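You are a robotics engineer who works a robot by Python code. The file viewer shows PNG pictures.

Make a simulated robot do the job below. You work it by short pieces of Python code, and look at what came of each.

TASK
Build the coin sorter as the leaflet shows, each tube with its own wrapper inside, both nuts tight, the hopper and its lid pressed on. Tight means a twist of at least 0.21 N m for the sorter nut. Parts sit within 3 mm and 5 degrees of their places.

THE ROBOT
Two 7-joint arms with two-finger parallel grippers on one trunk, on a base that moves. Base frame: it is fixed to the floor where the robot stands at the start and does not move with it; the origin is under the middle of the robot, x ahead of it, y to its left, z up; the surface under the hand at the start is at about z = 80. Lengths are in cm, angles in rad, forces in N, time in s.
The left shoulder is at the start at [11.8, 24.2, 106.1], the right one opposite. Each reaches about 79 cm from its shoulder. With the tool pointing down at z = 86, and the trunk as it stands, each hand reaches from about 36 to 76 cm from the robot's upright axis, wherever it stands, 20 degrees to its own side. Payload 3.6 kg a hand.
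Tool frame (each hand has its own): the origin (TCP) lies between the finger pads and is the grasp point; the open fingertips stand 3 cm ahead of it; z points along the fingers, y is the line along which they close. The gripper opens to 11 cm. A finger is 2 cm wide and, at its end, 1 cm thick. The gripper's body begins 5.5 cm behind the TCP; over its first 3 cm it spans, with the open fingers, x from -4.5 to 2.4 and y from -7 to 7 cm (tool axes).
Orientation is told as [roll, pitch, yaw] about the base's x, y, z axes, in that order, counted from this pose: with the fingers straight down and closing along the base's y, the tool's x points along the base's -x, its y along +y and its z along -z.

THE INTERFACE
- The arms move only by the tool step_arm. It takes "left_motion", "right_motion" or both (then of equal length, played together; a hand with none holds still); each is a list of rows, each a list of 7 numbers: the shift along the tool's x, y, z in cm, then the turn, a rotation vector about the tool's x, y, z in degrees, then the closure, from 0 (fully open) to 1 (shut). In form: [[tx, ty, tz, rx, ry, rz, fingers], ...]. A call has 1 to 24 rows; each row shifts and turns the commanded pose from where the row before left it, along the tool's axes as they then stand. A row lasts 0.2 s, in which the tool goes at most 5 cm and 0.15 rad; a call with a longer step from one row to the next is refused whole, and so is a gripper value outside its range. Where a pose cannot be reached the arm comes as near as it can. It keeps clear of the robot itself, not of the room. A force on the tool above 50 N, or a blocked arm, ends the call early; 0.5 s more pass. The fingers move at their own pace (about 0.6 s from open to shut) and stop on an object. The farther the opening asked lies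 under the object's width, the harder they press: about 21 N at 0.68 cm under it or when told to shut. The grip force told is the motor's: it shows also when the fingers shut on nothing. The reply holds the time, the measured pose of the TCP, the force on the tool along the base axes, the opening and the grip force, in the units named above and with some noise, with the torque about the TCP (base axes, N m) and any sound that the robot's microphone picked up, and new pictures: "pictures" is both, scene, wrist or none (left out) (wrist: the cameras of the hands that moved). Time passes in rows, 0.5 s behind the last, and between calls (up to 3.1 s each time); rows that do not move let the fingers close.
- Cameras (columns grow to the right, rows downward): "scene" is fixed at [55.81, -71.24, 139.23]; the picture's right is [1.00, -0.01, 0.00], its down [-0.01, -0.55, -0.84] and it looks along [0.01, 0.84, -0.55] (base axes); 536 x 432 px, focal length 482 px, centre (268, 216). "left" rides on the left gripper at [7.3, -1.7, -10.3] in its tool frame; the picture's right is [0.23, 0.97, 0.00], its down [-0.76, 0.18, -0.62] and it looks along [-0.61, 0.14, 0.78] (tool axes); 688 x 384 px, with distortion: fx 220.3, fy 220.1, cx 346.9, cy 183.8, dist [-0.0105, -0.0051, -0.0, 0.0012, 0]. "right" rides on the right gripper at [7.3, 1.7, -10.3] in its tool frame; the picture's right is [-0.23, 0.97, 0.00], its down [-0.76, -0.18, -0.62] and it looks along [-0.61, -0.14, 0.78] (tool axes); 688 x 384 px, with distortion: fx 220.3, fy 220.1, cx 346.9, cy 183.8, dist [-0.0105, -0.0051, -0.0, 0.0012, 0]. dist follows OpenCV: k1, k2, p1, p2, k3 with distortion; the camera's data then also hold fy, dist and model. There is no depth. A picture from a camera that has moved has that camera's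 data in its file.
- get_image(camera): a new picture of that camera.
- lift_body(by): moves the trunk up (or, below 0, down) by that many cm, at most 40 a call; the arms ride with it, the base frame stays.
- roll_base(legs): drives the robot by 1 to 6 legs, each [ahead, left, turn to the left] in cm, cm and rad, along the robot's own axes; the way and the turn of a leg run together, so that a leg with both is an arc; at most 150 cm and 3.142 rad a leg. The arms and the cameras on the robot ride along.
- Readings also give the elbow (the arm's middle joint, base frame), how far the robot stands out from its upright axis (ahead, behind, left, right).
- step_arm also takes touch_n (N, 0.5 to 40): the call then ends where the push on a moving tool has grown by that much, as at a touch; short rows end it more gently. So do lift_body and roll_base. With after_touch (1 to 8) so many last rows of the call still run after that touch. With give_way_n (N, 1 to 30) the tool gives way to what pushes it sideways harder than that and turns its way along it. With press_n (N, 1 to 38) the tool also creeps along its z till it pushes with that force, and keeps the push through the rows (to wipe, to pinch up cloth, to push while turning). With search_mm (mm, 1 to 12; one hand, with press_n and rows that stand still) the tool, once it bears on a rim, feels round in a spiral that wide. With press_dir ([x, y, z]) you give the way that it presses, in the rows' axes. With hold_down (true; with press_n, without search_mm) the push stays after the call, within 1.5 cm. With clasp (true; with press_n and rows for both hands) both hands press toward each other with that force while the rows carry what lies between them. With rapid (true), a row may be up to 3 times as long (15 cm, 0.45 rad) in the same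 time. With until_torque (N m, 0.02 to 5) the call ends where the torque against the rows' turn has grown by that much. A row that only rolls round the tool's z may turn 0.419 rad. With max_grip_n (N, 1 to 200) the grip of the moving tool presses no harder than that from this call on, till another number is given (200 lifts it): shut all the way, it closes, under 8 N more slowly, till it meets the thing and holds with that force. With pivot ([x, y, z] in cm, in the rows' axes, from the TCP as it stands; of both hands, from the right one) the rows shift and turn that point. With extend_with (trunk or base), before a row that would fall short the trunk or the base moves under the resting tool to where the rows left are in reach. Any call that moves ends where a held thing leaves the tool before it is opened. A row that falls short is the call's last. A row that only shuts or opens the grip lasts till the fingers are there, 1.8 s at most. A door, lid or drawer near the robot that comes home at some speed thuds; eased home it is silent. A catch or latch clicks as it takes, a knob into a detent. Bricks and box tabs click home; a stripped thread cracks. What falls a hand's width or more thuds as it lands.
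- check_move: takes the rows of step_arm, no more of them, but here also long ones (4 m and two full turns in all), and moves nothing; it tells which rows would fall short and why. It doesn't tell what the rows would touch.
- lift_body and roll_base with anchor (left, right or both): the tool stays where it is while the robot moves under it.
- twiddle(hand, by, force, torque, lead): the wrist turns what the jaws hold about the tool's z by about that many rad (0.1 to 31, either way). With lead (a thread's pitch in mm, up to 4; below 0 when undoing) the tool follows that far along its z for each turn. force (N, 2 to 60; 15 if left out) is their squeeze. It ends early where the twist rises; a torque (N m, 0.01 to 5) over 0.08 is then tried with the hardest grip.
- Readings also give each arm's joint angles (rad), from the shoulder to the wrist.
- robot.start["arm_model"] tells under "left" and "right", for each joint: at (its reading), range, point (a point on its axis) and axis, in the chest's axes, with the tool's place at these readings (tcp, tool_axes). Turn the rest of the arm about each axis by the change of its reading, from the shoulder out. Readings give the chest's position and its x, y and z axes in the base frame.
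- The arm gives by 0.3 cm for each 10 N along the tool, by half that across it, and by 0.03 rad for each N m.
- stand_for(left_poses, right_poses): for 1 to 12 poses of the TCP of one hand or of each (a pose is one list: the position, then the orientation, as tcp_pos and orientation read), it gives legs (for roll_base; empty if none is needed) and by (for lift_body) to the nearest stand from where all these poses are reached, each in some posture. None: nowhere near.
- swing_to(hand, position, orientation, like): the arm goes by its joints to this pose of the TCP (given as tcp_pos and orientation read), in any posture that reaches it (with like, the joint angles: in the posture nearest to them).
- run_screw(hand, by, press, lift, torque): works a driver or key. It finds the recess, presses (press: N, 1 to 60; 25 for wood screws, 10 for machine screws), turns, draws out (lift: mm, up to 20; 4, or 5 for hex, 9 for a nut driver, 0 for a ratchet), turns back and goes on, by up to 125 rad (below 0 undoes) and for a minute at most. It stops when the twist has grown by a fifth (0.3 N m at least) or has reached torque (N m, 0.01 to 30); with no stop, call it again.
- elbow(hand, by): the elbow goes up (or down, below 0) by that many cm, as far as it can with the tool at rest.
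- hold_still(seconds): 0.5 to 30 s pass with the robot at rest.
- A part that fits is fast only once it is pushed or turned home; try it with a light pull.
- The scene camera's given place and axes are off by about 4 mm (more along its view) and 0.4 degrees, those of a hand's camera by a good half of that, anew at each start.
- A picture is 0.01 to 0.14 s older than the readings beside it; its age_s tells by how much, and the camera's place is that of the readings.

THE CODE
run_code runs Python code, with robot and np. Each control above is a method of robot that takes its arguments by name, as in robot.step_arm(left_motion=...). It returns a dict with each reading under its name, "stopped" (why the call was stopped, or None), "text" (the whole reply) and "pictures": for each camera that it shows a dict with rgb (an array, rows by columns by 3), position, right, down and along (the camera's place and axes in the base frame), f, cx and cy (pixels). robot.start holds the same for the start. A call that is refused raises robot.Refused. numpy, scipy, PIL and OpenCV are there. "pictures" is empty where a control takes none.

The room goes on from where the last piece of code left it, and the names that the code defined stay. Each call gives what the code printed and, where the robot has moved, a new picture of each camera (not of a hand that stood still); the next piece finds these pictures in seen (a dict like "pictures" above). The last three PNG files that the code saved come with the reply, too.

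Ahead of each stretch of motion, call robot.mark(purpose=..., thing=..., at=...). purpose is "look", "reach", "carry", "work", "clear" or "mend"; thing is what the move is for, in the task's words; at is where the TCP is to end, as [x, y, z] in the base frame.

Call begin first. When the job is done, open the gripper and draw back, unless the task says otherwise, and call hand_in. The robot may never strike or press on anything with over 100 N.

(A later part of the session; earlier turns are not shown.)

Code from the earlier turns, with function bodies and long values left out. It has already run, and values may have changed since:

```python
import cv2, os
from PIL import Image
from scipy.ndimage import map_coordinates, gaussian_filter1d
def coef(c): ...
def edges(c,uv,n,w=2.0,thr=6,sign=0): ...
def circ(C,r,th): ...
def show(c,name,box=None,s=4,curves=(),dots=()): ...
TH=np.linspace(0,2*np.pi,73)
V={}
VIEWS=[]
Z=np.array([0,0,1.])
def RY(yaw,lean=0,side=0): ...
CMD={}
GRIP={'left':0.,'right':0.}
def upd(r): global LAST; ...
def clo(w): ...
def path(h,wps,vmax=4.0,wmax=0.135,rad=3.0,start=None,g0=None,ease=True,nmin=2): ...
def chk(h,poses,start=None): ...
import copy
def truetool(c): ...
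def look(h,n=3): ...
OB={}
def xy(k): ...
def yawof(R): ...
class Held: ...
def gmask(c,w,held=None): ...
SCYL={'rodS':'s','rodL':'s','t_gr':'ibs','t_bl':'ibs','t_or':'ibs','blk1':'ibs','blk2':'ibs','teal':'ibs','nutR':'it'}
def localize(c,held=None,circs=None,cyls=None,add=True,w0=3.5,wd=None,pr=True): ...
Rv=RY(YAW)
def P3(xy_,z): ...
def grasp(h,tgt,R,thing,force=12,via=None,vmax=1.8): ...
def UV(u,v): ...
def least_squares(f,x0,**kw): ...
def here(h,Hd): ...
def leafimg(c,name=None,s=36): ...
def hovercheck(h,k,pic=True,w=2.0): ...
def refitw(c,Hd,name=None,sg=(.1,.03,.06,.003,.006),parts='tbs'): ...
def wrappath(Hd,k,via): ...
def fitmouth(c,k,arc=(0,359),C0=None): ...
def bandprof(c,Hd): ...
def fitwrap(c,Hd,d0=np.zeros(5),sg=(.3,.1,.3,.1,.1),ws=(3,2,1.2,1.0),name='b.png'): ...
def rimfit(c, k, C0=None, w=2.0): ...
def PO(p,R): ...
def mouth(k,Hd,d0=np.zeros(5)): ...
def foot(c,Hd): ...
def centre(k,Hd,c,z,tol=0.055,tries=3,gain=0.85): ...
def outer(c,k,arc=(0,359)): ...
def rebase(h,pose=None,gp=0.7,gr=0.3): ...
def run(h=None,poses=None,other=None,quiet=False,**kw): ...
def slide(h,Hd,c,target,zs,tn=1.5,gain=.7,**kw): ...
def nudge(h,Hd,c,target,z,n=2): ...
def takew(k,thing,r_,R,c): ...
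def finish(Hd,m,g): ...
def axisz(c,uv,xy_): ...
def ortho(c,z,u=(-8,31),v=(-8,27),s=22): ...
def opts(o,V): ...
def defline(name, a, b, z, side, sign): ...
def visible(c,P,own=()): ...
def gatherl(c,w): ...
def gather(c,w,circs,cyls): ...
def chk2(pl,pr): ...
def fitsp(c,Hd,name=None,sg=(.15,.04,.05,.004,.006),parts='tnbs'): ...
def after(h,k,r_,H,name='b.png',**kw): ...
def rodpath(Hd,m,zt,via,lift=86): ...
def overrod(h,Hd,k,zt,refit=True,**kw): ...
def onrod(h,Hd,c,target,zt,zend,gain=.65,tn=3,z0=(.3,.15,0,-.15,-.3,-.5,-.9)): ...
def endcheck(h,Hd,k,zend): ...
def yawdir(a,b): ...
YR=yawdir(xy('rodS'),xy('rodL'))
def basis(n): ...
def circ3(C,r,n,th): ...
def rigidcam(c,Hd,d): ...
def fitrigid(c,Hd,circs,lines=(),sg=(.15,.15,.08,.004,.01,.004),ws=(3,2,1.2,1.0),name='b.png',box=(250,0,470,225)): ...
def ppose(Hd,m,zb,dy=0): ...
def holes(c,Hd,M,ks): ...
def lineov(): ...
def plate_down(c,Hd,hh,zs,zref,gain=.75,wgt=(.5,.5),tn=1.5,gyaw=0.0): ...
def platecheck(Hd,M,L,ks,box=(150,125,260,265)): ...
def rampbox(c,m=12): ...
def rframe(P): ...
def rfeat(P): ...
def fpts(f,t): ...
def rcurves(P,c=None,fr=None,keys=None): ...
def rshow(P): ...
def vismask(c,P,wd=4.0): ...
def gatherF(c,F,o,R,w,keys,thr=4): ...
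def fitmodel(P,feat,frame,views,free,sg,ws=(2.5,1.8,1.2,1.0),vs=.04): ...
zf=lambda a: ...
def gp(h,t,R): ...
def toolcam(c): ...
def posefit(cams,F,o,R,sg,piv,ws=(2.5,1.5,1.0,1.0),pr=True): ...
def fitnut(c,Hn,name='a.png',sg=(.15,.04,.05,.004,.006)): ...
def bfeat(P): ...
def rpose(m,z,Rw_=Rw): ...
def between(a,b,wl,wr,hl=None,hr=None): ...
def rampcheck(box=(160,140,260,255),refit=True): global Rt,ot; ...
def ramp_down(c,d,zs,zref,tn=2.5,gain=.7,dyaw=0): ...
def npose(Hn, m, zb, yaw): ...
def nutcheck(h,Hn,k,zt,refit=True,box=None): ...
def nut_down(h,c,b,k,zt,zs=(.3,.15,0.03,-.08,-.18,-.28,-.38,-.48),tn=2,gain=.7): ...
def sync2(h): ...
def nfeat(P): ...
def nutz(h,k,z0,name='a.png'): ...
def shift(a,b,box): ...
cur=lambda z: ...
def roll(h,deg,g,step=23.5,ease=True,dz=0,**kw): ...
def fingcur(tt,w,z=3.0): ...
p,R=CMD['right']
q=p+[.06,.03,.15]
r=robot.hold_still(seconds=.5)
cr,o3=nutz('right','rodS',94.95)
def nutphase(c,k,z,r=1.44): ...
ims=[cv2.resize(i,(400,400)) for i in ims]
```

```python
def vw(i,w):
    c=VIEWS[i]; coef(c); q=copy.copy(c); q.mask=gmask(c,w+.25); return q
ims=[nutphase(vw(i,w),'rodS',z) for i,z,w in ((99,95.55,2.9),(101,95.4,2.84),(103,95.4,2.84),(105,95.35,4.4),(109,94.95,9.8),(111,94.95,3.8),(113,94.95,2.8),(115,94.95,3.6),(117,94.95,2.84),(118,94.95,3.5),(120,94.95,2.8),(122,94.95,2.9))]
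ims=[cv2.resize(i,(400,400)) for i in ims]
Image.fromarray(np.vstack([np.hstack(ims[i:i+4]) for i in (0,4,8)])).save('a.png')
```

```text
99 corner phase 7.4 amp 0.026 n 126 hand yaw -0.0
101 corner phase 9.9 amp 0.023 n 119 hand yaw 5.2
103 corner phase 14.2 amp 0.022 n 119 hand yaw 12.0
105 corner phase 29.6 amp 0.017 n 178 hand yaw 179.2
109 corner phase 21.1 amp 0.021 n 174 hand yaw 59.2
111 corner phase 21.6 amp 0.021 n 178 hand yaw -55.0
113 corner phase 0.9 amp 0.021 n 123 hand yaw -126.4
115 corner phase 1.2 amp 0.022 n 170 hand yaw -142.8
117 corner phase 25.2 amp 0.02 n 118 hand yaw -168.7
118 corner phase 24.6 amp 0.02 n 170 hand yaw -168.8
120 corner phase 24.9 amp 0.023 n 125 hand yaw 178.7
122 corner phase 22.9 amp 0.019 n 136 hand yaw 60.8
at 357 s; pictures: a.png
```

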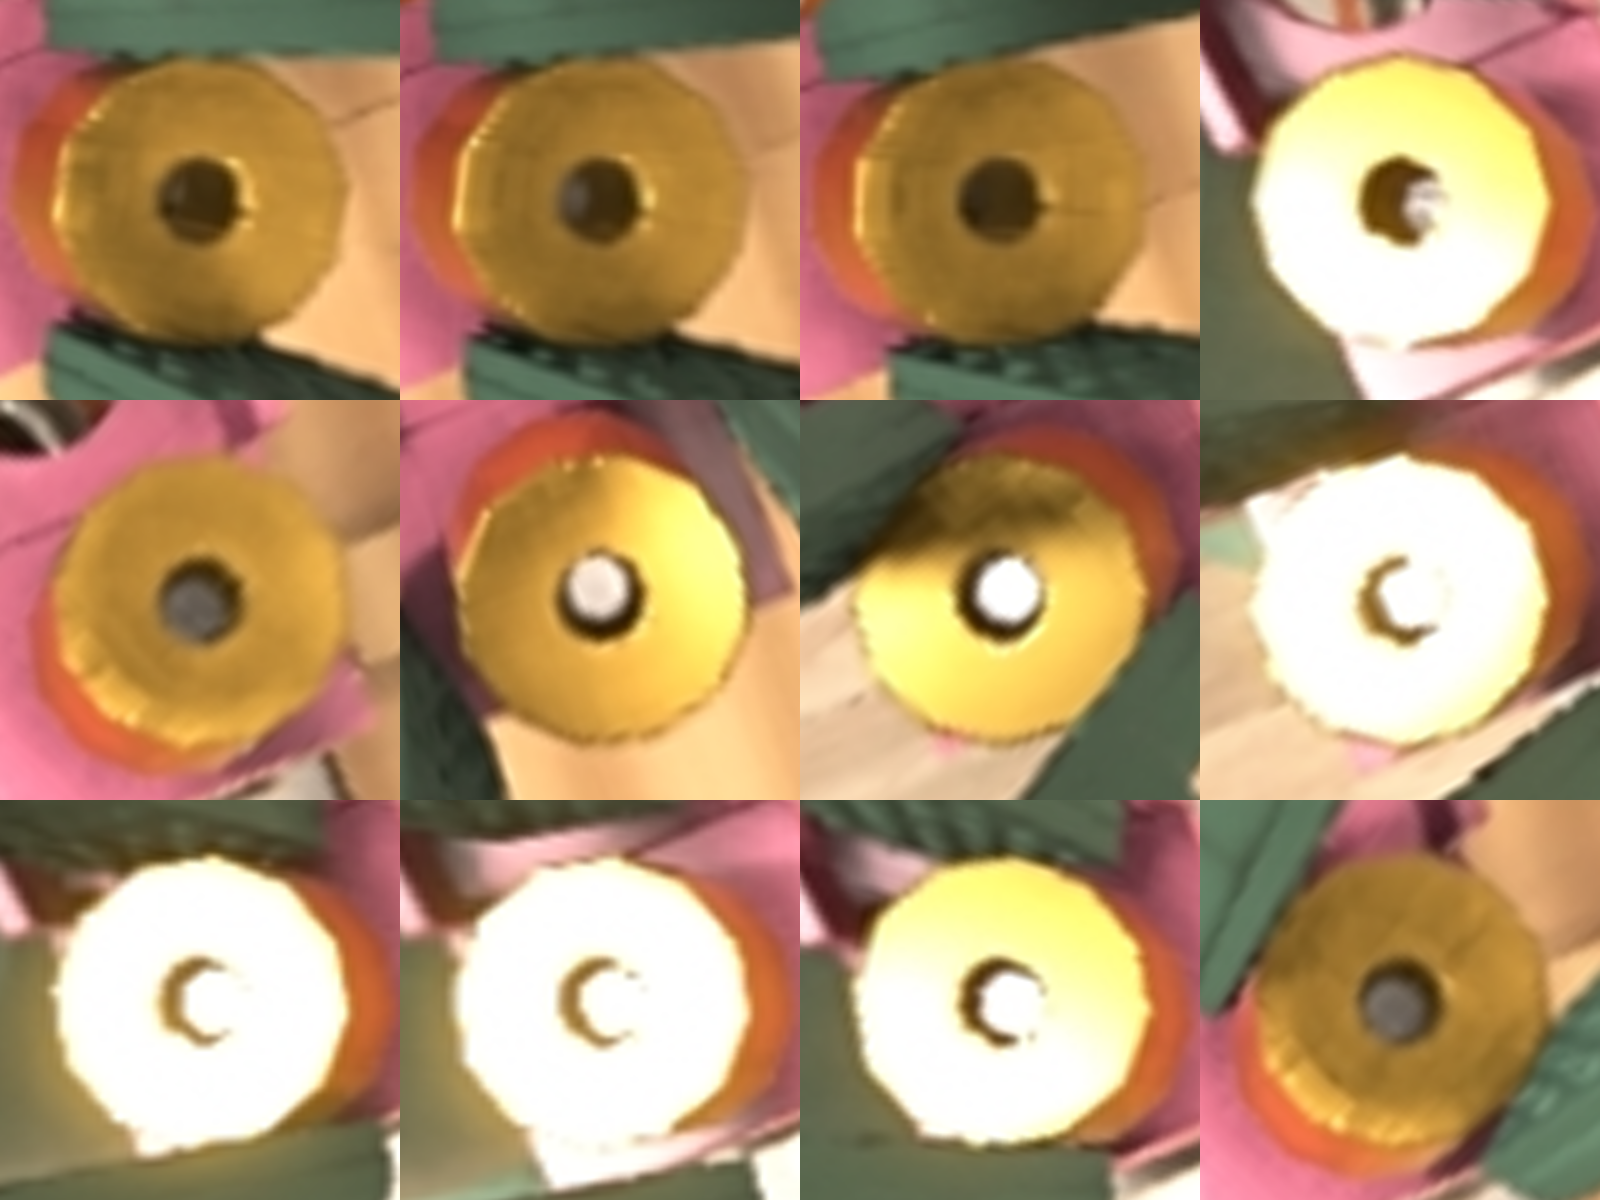

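```python
g=clo(3.7); p,R=CMD['right']; tt=truetool(cr)
CMD['right']=(np.array([49.32,-5.915,97.68]),R); p,R=CMD['right']
YV=YR+180
robot.mark(purpose='work',thing='nut on the short rod',at=[*xy('rodS'),96.87])
run('right',[(p,R,g),(P3(xy('rodS'),98.0),R,g)],quiet=True)
r=roll('right',-(YV+9-yawof(R)),g)
p,R=CMD['right']; q=P3(xy('rodS'),96.87)
r=run('right',[(P3(xy('rodS'),97.4),R,g),(P3(xy('rodS'),97.0),R,g),(q,R,g)],touch_n=5)
cr,o3=nutz('right','rodS',94.95); im=nutphase(vw(cr.id,3.7),'rodS',94.95)
```

```text
right t 359.1 pos [49.46 -5.78 98.  ] err [0.08 0.06 0.  ] rot err [0.07 0.34 0.36] F [0.3, 0.3, 0.3] M [0.0, 0.02, -0.01] w 3.68 g 0.1  
j7 2.759 -> 1.714
right t 360.0 pos [49.39 -5.71 96.77] err [ 0.01  0.13 -0.1 ] rot err [ 0.07  0.41 -0.04] F [0.5, -0.1, 0.1] M [0.02, -0.03, 0.01] w 3.68 g 0.1  
loc R 124 d [-0.02  0.03 -0.05] sd [0.027 0.027 0.028] {'b_far': (10, 0.4), 'b_near': (7, 0.25), 'mm_near': (16, 0.23), 'mm_far': (26, 0.14), 'rm_far': (11, 0.06), 'rm_left': (7, 0.29), 'b00': (40, 0.11), 'b01': (36, 0.24), 'b02': (40, 0.12), 'b03': (40, 0.11)}
d [-0.034 -0.02   0.016] [0. 0. 0.] sd [0.01  0.017 0.033] [0.06 0.06 0.06] [('top', 31, 0.25), ('hole', 40, 0.25)]
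ramp rodS u,v 0.11 -0.11 underside 92.64
ramp rodL u,v 0.11 -0.038 underside 95.59
nut top [49.346 -5.856 94.966] scene [49.37  -5.838 94.87 ] tool [49.404 -5.712 96.831] tool-nut [0.058 0.144 1.865]
124 corner phase 24.1 amp 0.022 n 173 hand yaw 122.3
at 360 s; pictures: scene, right, a.png
```

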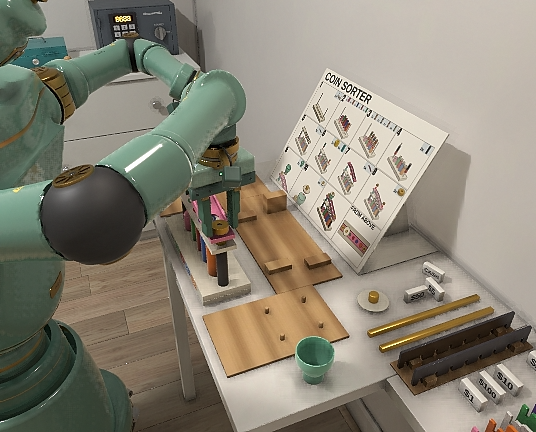

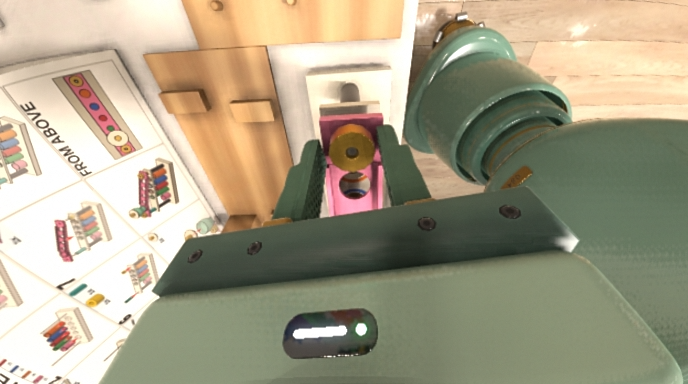

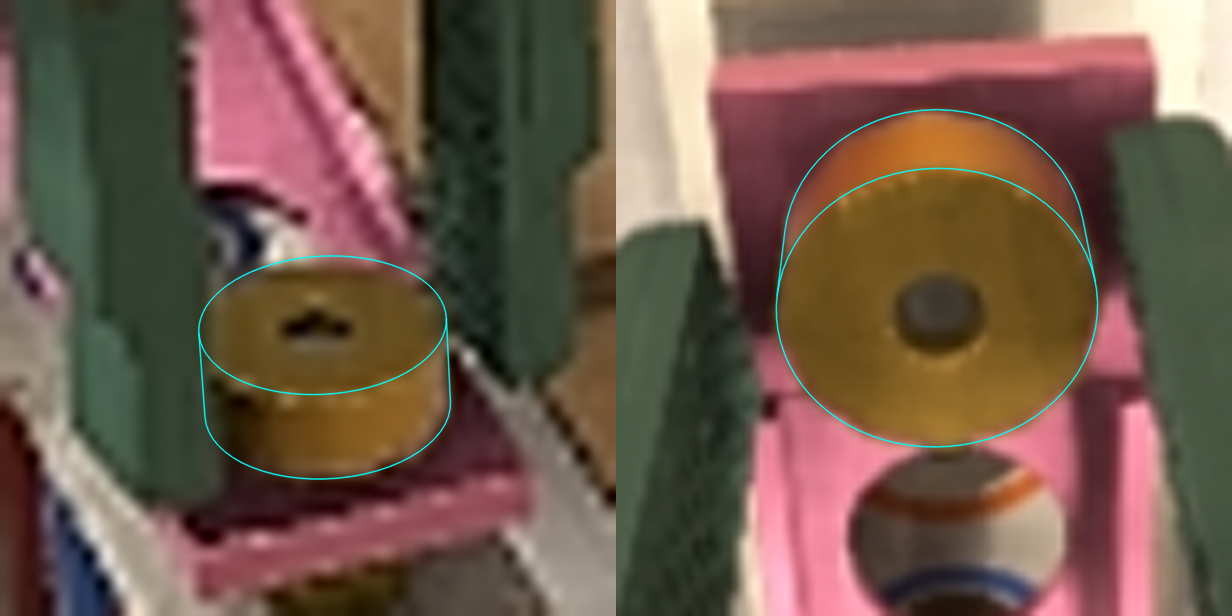

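```python
p,R=CMD['right']; q=p+[-.04,-.11,0.02]
r=run('right',[(q,R,GRIP['right']),(q,R,1.0),(q,R,1.0)],max_grip_n=200)
c1=look('right',5); localize(c1,pr=False); im1=nutphase(vw(c1.id,2.85),'rodS',94.95); print(truetool(c1)[0])
r=roll('right',18,1.0,step=1.5,ease=False,until_torque=.27)
c2=look('right',5); localize(c2,pr=False); im2=nutphase(vw(c2.id,2.85),'rodS',94.95); print(truetool(c2)[0])
Image.fromarray(cv2.resize(np.hstack([im,im1,im2]),None,fx=2,fy=2)).save('a.png')
```

```text
right t 360.9 pos [49.23 -5.85 96.88] err [-0.11  0.09 -0.01] rot err [0.09 0.42 0.04] F [-2.7, 1.5, 0.0] M [0.04, -0.09, 0.08] w 2.88 g 21.0  
126 corner phase 24.8 amp 0.019 n 121 hand yaw 122.4
[49.312 -5.793 96.848]
right t 364.4 pos [49.33 -6.   96.91] err [-0.01 -0.05  0.02] rot err [-0.24  0.46  0.52] F [-2.4, -2.0, -0.1] M [0.0, 0.02, 0.07] w 2.89 g 20.9  
j7 1.737 -> 2.03
127 corner phase 21.5 amp 0.014 n 117 hand yaw 104.9
[49.376 -5.927 96.902]
at 364 s; pictures: scene, right, a.png
```

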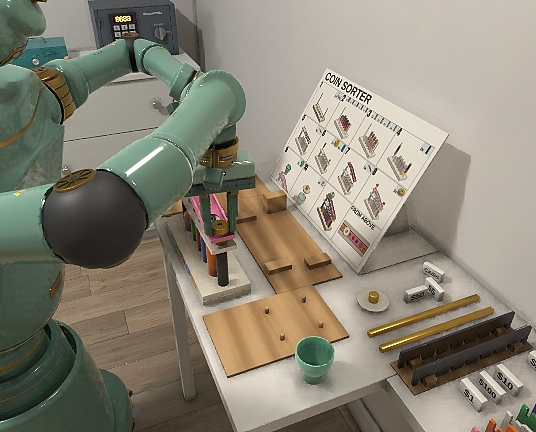

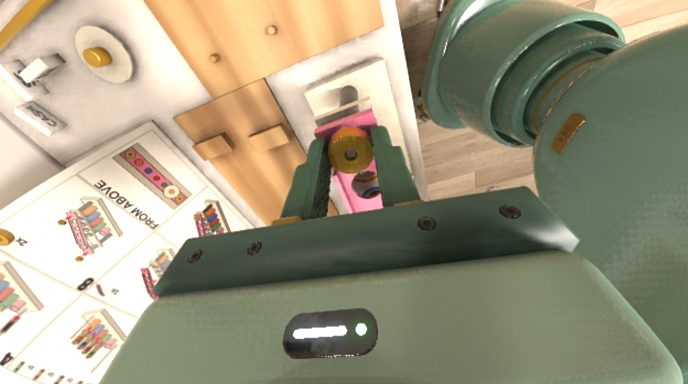

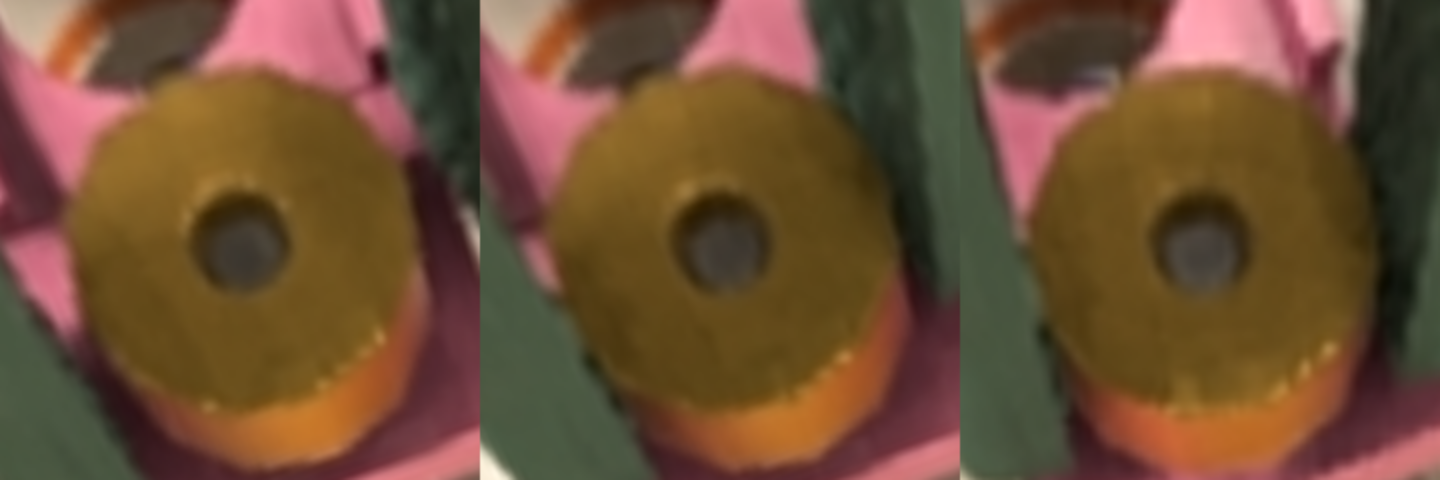

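```python
S=[v for v in VIEWS[96:] if v.nm=='S']; print([v.id for v in S])
u=np.round(VIEWS[110].proj(P3(xy('rodS'),94.95))).astype(int)
for i in (112,123,125): print(i,shift(VIEWS[110],VIEWS[i],(u[0]-4,u[1]-3,u[0]+4,u[1]+4)))
print('px per cm z',VIEWS[110].proj(P3(xy('rodS'),94))-VIEWS[110].proj(P3(xy('rodS'),95)))
for i,w in ((109,9.8),(111,3.8),(113,2.8),(122,2.9),(124,3.7),(126,2.85),(127,2.85)):
    c=vw(i,w); o3,_=posefit([(c,['top','hole'])],nfeat(None),P3(xy('rodS'),94.95),np.eye(3),(.1,.1,.001,.001,.001,.001),[0,0,0],ws=(2.5,1.5,1.2),pr=False)
    o4,_=posefit([(c,['tip'])],dict(tip=('c',np.zeros(3),.27,Z)),P3(o3[:2],94.6),np.eye(3),(.001,.001,.2,.001,.001,.001),[0,0,0],ws=(1.2,1,1),pr=False); print(i,'tip depth',round(o3[2]-o4[2],3))
Image.fromarray(np.hstack([show(VIEWS[i],None,(u[0]-13,u[1]-9,u[0]+13,u[1]+19),16) for i in (110,112,123,125)])).save('a.png')
cN=look('left',5); print(V['zm_top'],V['nutL.z'])
c=VIEWS[117]; u=c.proj(P3(xy('nutL'),81)); show(c,'b.png',(u[0]-25,u[1]-25,u[0]+25,u[1]+25),14,[circ(P3(xy('nutL'),z),1.44,TH) for z in (V['zm_top'],81.94)]);
```

```text
[96, 98, 100, 102, 104, 106, 108, 110, 112, 114, 116, 119, 121, 123, 125]
112 [-0. -0.]
123 [0.26 0.02]
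125 [0.03 0.03]
px per cm z [0.304 4.993]
109 tip depth 0.185
111 tip depth 0.214
113 tip depth 0.256
122 tip depth 0.159
124 tip depth 0.291
126 tip depth 0.177
127 tip depth 0.224
80.36621812224612 81.9477827691158
at 364 s; pictures: a.png, b.png
```

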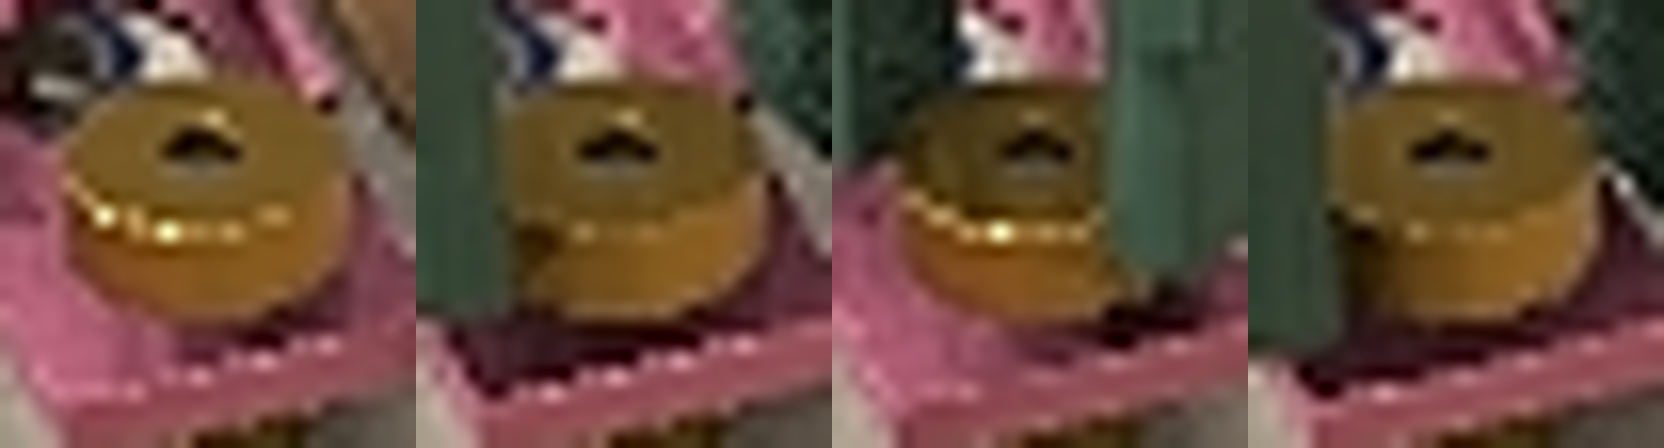

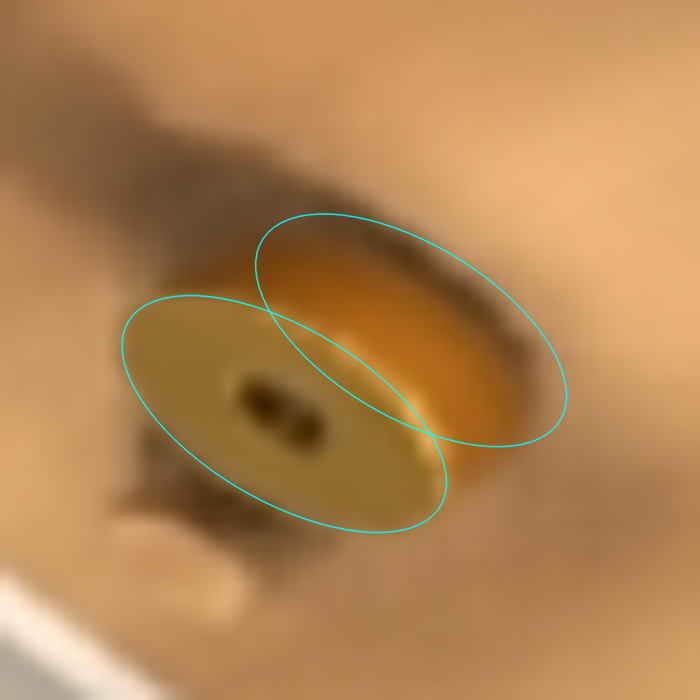

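```python
g=clo(3.5); p,R=CMD['right']; tt=truetool(c2); q=p+np.r_[.6*(xy('rodS')-tt[0][:2]),0]
R1=RY(YV+10)
r=run('right',[(p,R,g),(q,RY(yawof(R)+6),g),(q,RY(yawof(R)+13),g),(q,R1,g),(q,R1,1.0),(q,R1,1.0)])
c1=look('right',5); localize(c1,pr=False); im1=nutphase(vw(c1.id,2.85),'rodS',94.95); print(truetool(c1)[0])
r=roll('right',20,1.0,step=7,ease=False,until_torque=.27)
c2=look('right',5); localize(c2,pr=False); im2=nutphase(vw(c2.id,2.85),'rodS',94.95); print(truetool(c2)[0])
print(r['text'][-400:])
```

```text
right t 366.3 pos [49.4  -5.85 96.91] err [0.05 0.05 0.02] rot err [-0.09  0.35  0.34] F [-1.3, 0.5, 1.9] M [0.07, -0.09, 0.13] w 2.87 g 21.1  
129 corner phase 26.0 amp 0.011 n 123 hand yaw 123.7
[49.365 -5.814 96.905]
right t 367.6 pos [49.34 -5.92 96.9 ] err [-0.   -0.03  0.01] rot err [-0.06  0.55  0.13] F [-1.5, -0.8, 0.6] M [0.04, -0.01, 0.11] w 2.89 g 21.0  
j7 1.714 -> 2.053
130 corner phase 21.4 amp 0.024 n 114 hand yaw 103.5
[49.36  -5.835 96.909]
s: [2.131, 0.391, -1.604, 1.747, -1.93, 1.955, 2.053]
right_elbow: [40.38, -33.16, 114.39]
right joints allow a turn about the tool's z of: [1.396, -5.061]
trunk travel left (down, up): [-18.0, 58.3]
robot x, y, heading: [-0.06, 0.18, -0.001]
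stands out: [55.5, 27.0, 59.6, 39.0]
chest position: [9.96, -0.05, 106.7]
chest axes: [[0.9613, 0.0, -0.2754], [0.0, 1.0, -0.0001], [0.2754, 0.0001, 0.9613]]
at 368 s; pictures: scene
```

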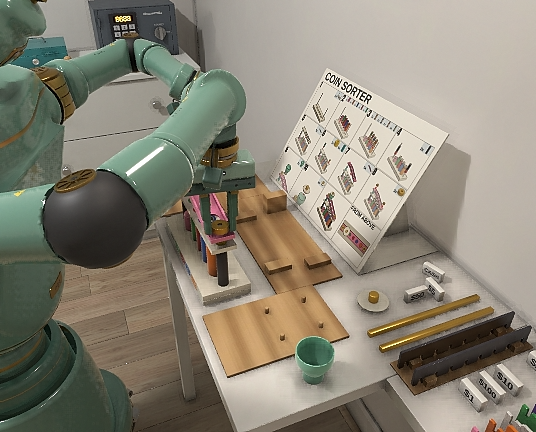

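```python
def polar(i,w,z=94.95,k='rodS'):
    c=vw(i,w); o3,_=posefit([(c,['top','hole'])],nfeat(None),P3(xy(k),z),np.eye(3),(.1,.1,.05,.001,.001,.001),[0,0,0],ws=(2.5,1.5,1.2),pr=False)
    th=np.radians(np.arange(0,360,.25)); rs=np.r_[np.linspace(1.7,1.25,70),np.linspace(1.25,.35,50)]
    P=o3+np.stack([rs[:,None]*np.cos(th),rs[:,None]*np.sin(th),0*rs[:,None]*th],-1); uv=c.proj(P).astype(np.float32); im=cv2.remap(c.rgb,uv[...,0],uv[...,1],cv2.INTER_CUBIC).astype(float)
    lo=im[70:]; g=lo.mean(2); g=g-gaussian_filter1d(g,40,axis=1,mode='wrap'); im[70:]=np.clip(128+g*14,0,255)[...,None]
    im=im.astype(np.uint8).copy()
    for a in range(0,360,30): im[:8,a*4]=(255,0,0)
    cv2.putText(im,str(i),(2,26),0,.6,(0,0,255),2); return im
Image.fromarray(np.vstack([polar(*a) for a in ((103,2.84,95.4),(109,9.8),(111,3.8),(113,2.8),(122,2.9),(124,3.7),(126,2.85),(127,2.85),(129,2.85),(130,2.85))])).save('a.png')
```

```text
at 368 s; pictures: a.png
```

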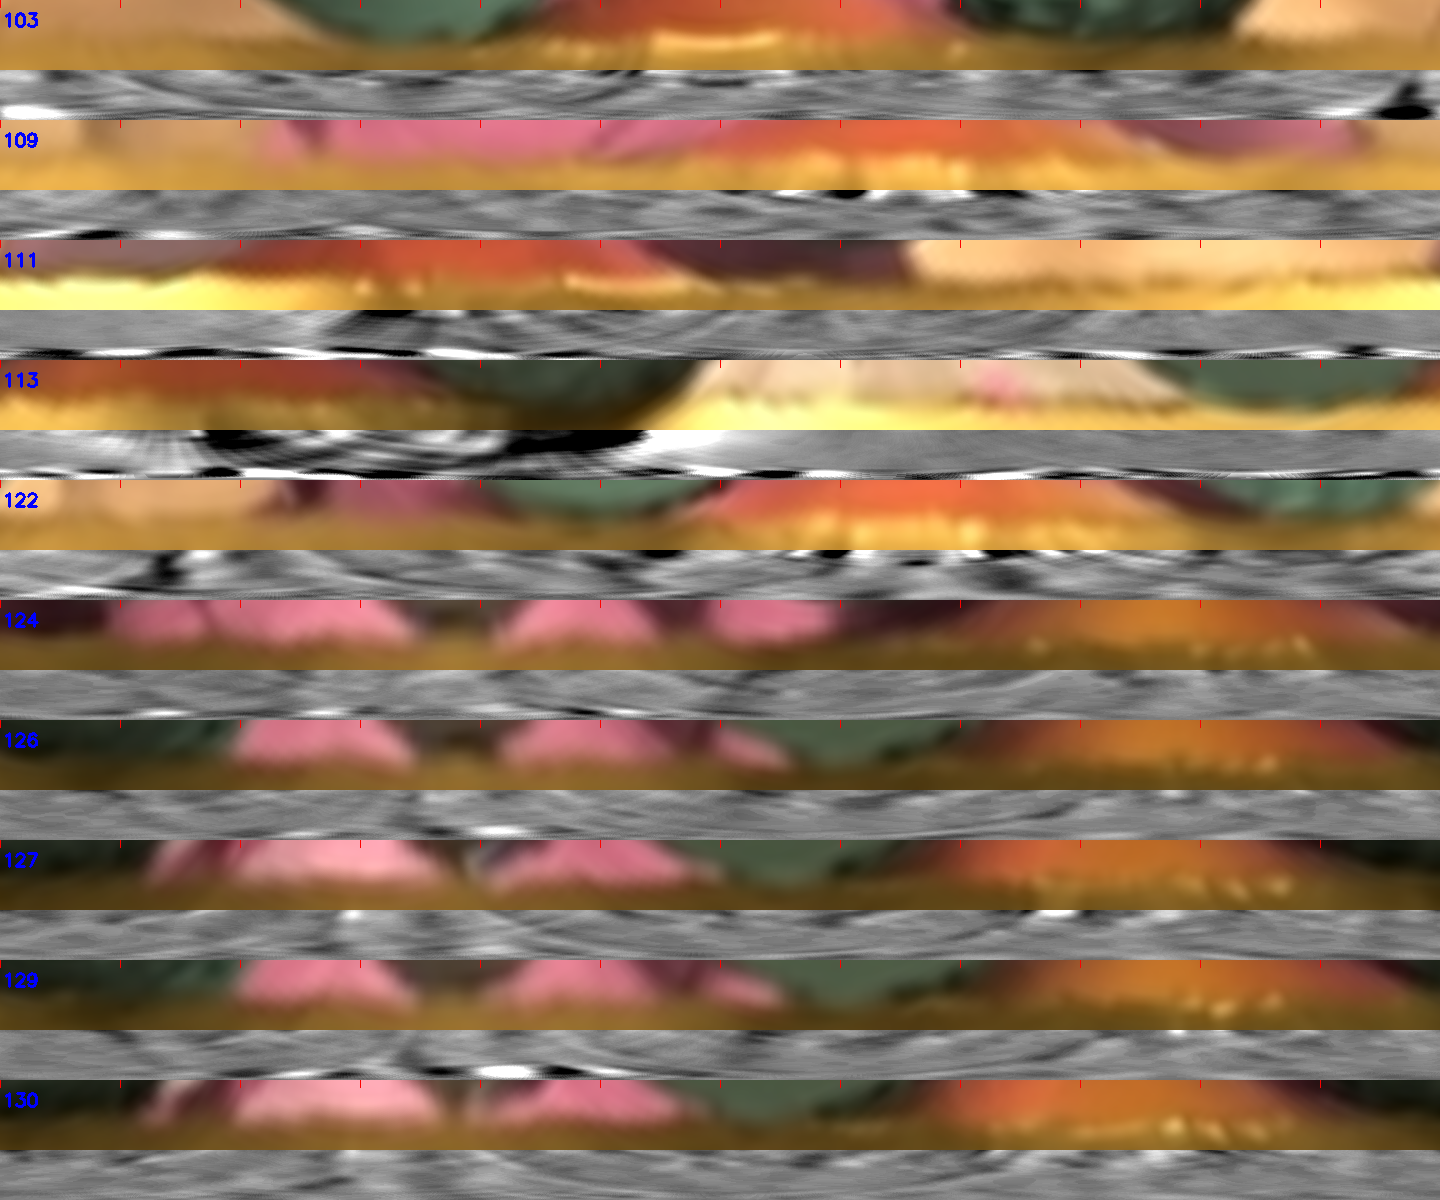

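```python
def crop(i,s=13):
    c=VIEWS[i]; u=np.round(c.proj(P3(xy('rodS'),94.95))); im=show(c,None,(u[0]-28,u[1]-30,u[0]+28,u[1]+24),s); return (255*(im/255.)**.7).astype(np.uint8)
Image.fromarray(np.vstack([np.hstack([crop(126),crop(127)]),np.hstack([crop(129),crop(130)])])).save('a.png')
def profile(i,w,z=94.95,k='rodS'):
    c=vw(i,w); F=nfeat(None); o3,_=posefit([(c,['top','hole'])],F,P3(xy(k),z),np.eye(3),(.1,.1,.05,.001,.001,.001),[0,0,0],ws=(2.5,1.5,1.2),pr=False)
    t=np.linspace(0,1,360,endpoint=False); P=o3+fpts(F['top'],t); ok=vismask(c,P); uv=c.proj(P); tg=c.proj(o3+fpts(F['top'],t+1e-4))-uv; n=np.stack([tg[:,1],-tg[:,0]],-1); n/=np.linalg.norm(n,axis=1,keepdims=True)
    m,g,b=edges(c,uv,n,1.8,4); ok&=g; Q=np.array([c.onz(q,o3[2]) for q in m[ok]])[:,:2]-o3[:2]; return np.degrees(np.arctan2(Q[:,1],Q[:,0]))%360,np.hypot(*Q.T),b[ok]
im=np.full((1200,1440,3),255,np.uint8)
for j,a in enumerate(((109,9.8),(111,3.8),(113,2.8),(115,3.6),(118,3.5),(124,3.7),(126,2.85),(127,2.85),(129,2.85),(130,2.85))):
    th,rr,b=profile(*a)
    for x in range(0,360,30): cv2.line(im,(x*4,0),(x*4,1199),(200,200,200))
    for x,y in zip(th,rr): cv2.circle(im,(int(x*4),int(j*120+60-(y-1.44)*700)),1,(0,0,200),-1)
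    cv2.putText(im,str(a[0]),(2,j*120+20),0,.6,(255,0,0),2)
Image.fromarray(im).save('b.png')
```

```text
at 368 s; pictures: a.png, b.png
```

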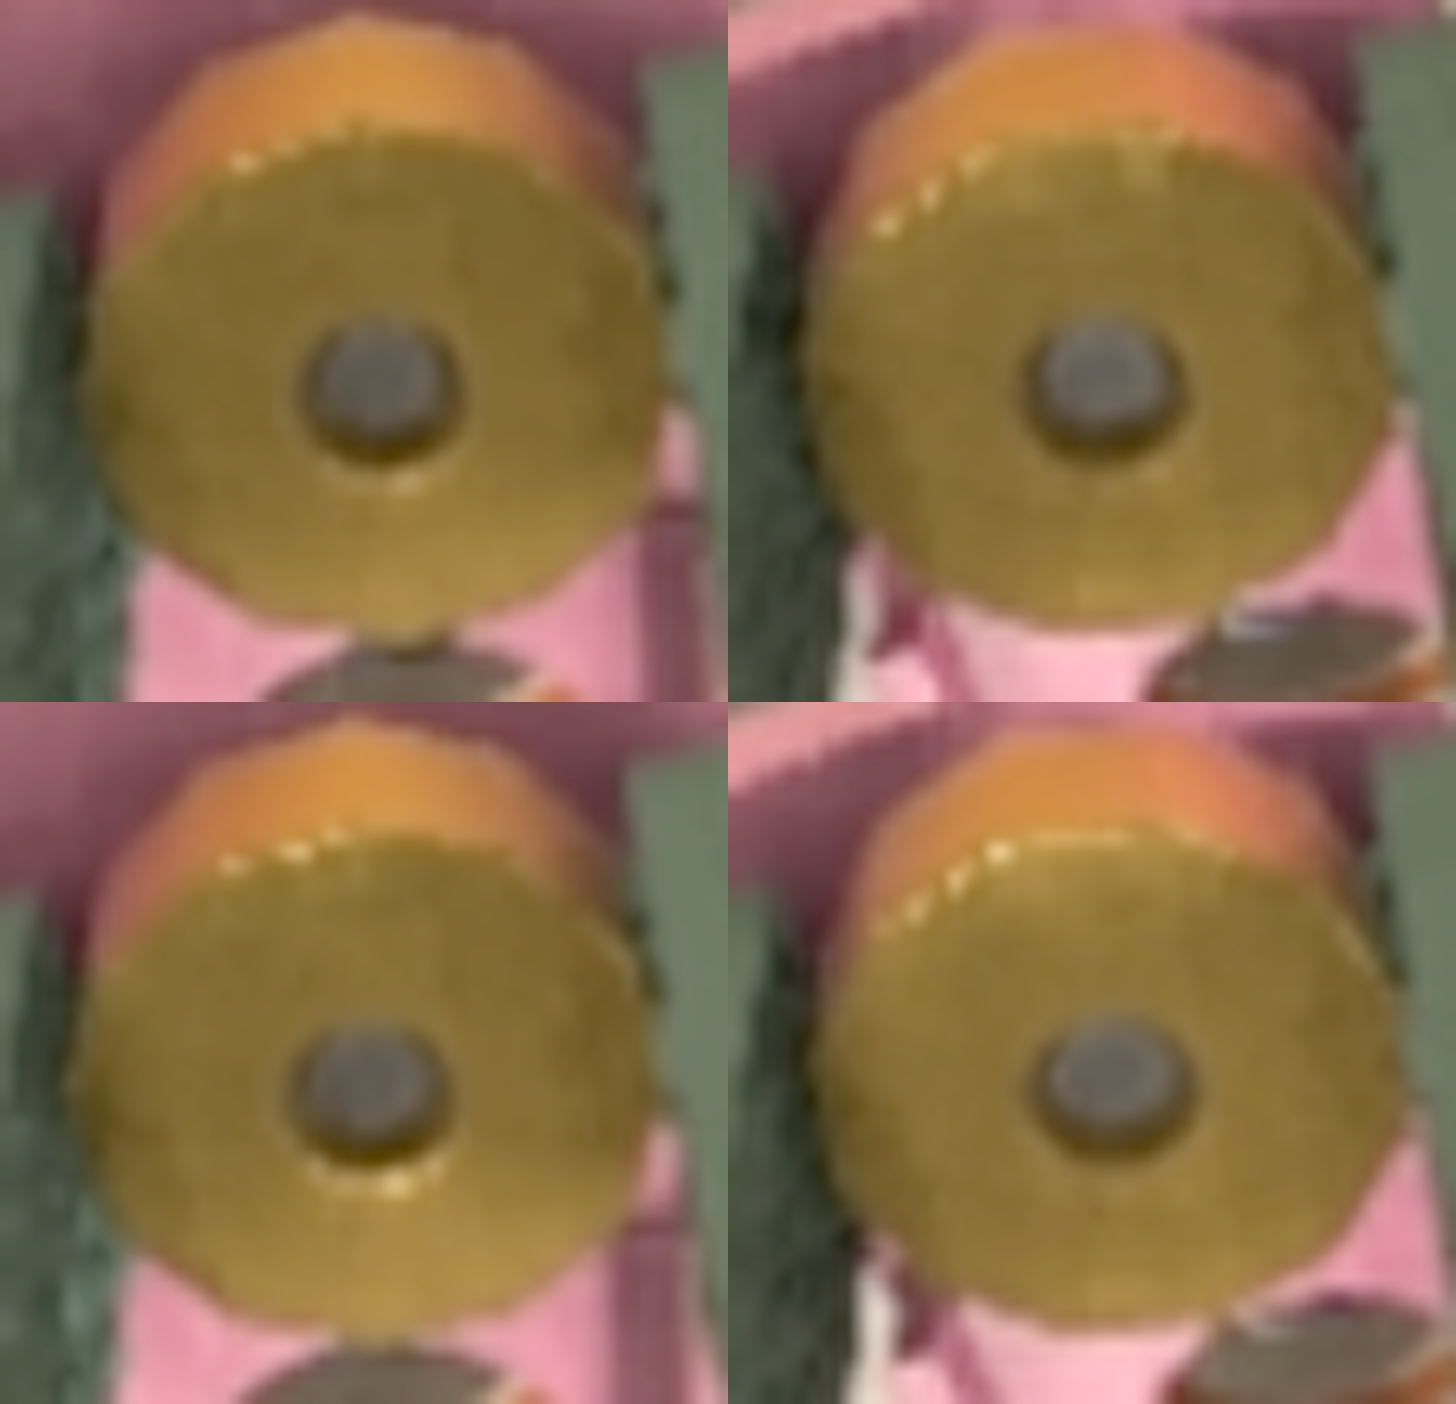

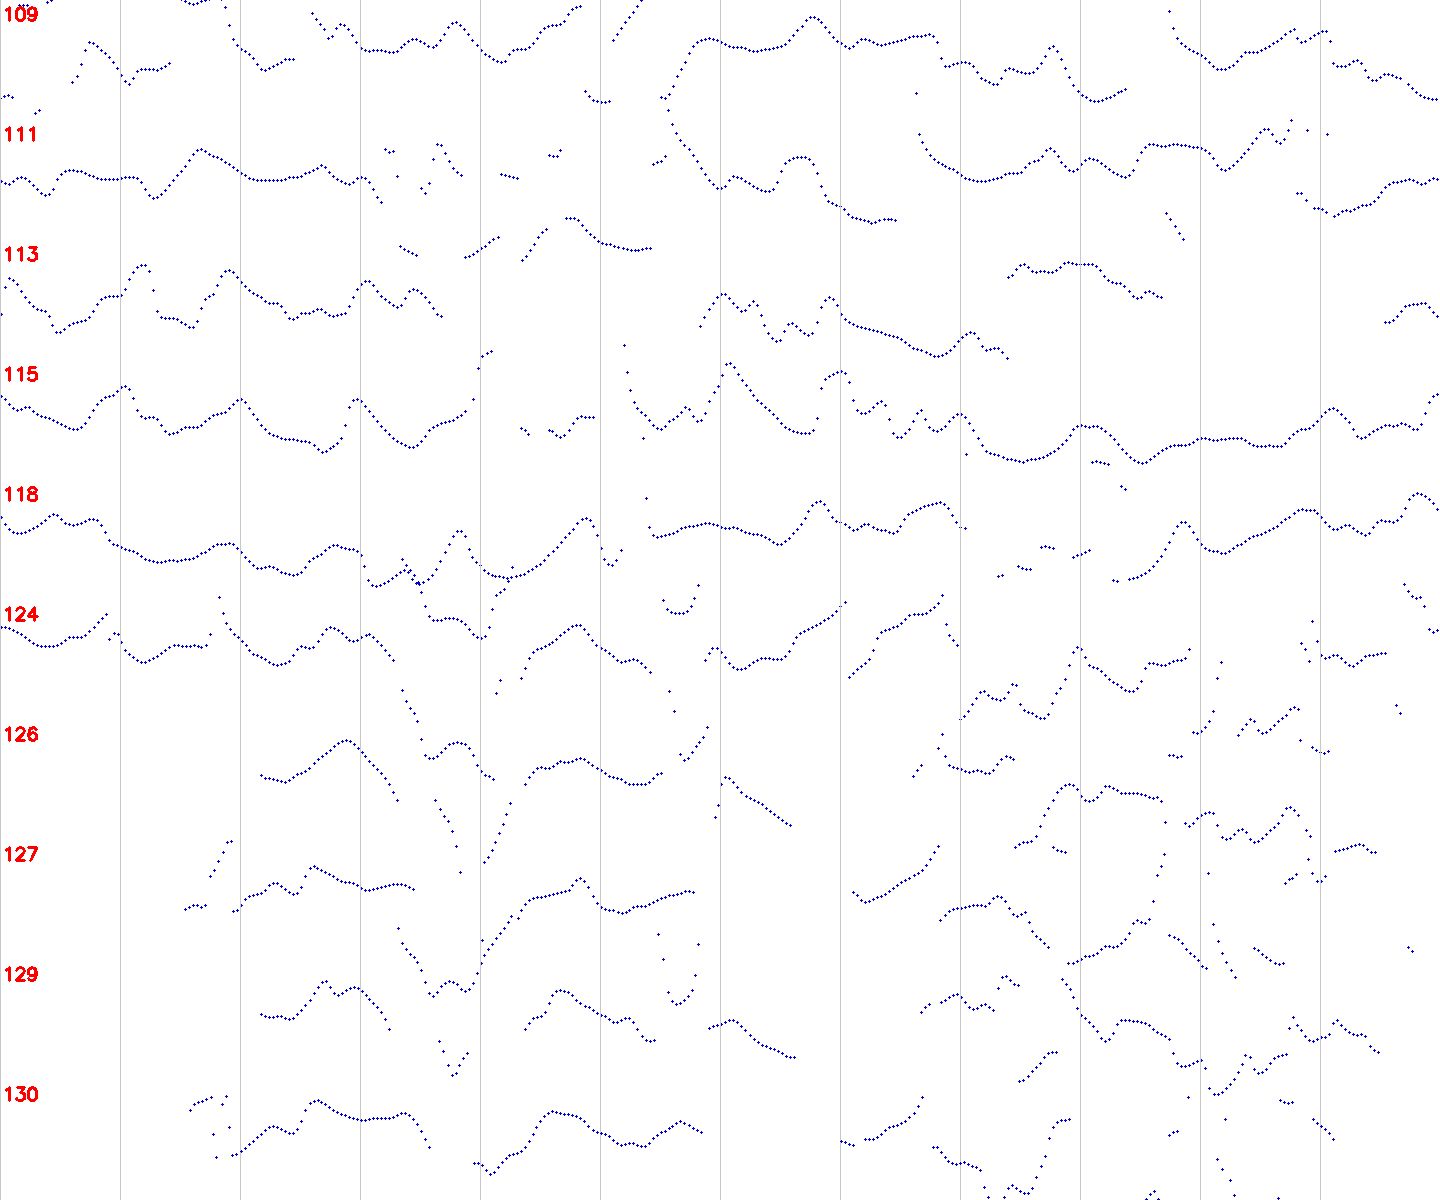

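```python
OB['nS']=(*xy('rodS'),1.45,95.0)
cl=hovercheck('left','nutL'); print(truetool(cl)[0],CMD['left'][0],LAST['left_joint angles'])
ms=[]
for i in range(8):
    r=robot.get_image(camera='scene'); ms.append(r.get('right_moment'))
print(ms, r['clock'] if 'clock' in r else None)
for yw in (40,65):
    ps=path('left',[(P3(xy('nutL'),84),Rv,1.),(P3(xy('nutL'),95),Rv,1.),(P3(UV(29,3),103),RY(-10),1.),(P3(xy('rodL'),103.2),RY(yw),1.),(P3(xy('rodL'),100.5),RY(yw),1.)])
    print(len(ps)); chk('left',ps[::2]+[(P3(xy('rodL'),100.5),RY(yw-a),1.) for a in (75,150,225,300,320)])
```

```text
loc L 131 d [ 0.04  0.01 -0.  ] sd [0.041 0.075 0.08 ] {'mm_near': (4, 0.1)}
nutL seen-model (array([-0.  ,  0.01]), np.float64(0.45), np.float64(0.98))
[40.808 29.538 87.74 ] [40.854 29.623 87.8  ] [1.99, 1.265, -1.703, 2.32, 2.196, -1.871, 0.48]
[None, None, None, None, None, None, None, None] None
20
every row is in reach
24
every row is in reach
at 368 s; pictures: scene, a.png
```

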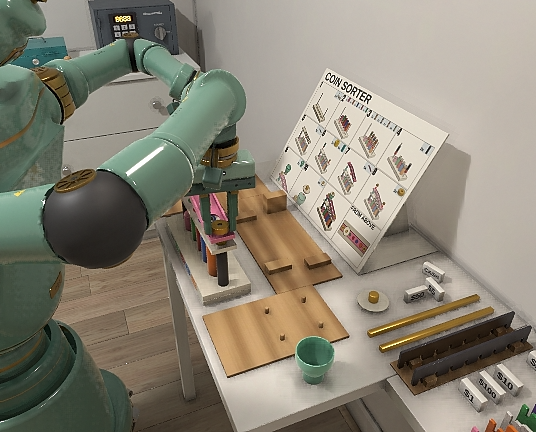

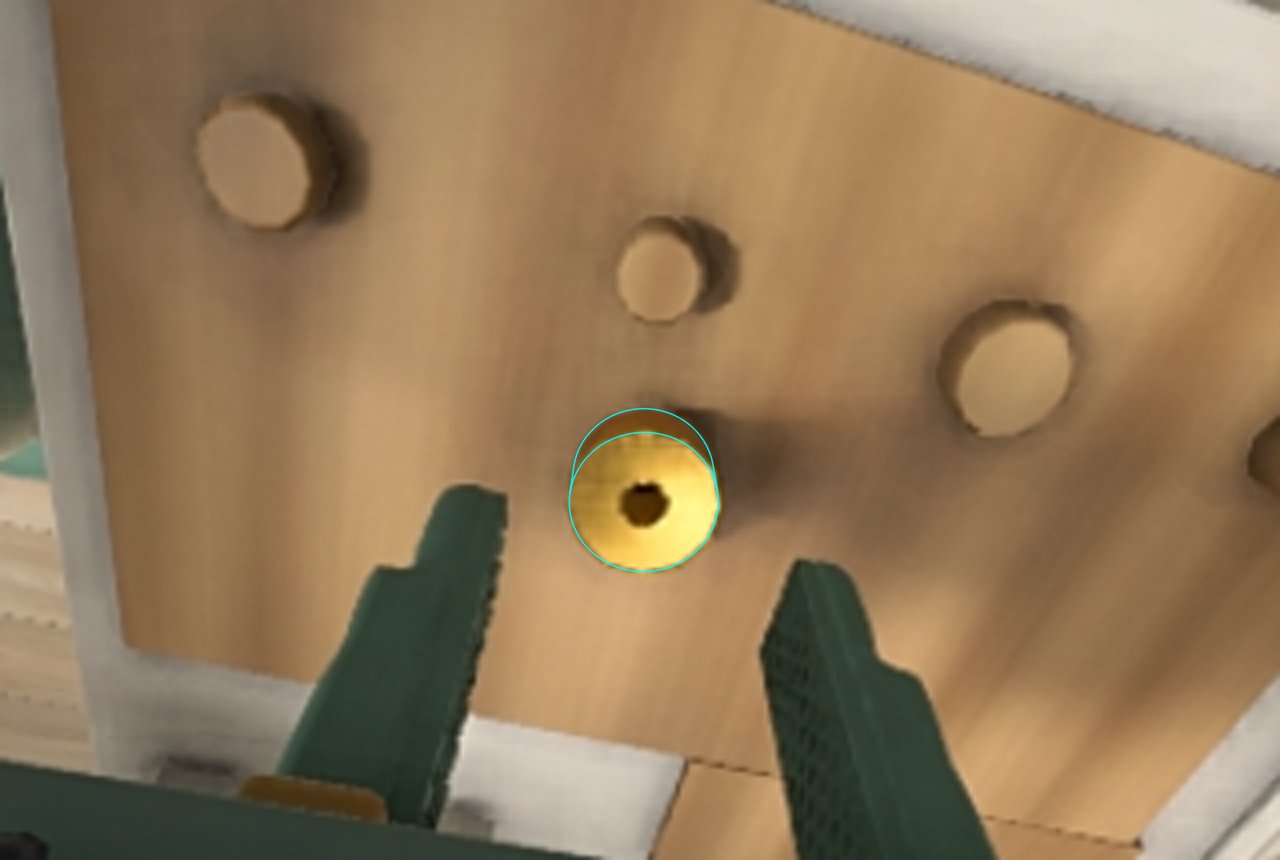

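```python
rebase('left',truetool(cl),.7,.3)
tN=P3(xy('nutL')+[0,.005],83.98)
r=grasp('left',tN,Rv,'nut for the long rod',200)
cl=look('left',5); Hl=Held(CMD['left'],[*xy('nutL'),81.94],1.44,1.2); tt=truetool(cl); print('reading-cmd',tt[0]-CMD['left'][0])
Hl=Held(tt,[*xy('nutL'),81.94],1.44,1.2); print(Hl.top); Hl.top[1]=0; Hl=fitnut(cl,Hl,sg=(.15,.04,.05,.002,.003)); SCYL.pop('nutL',None); OB.pop('nutL',None); rebase('left',tt,.5,.3)
```

```text
left t 369.4 pos [40.81 29.51 84.  ] err [-0.04 -0.12  0.02] rot err [ 0.11 -0.06 -0.07] F [0.1, 0.5, -1.5] M [-0.03, 0.0, -0.02] w 2.85 g 20.9  
reading-cmd [-0.043 -0.122  0.015]
[0.088 0.082 2.056]
held top [0.028 0.036 2.086] bottom [0.028 0.035 3.286] tilt [-0.04  0.09] r 1.42 0.431 [37, 16, 15, 16, 16, 16]
at 369 s; pictures: scene, left, a.png
```

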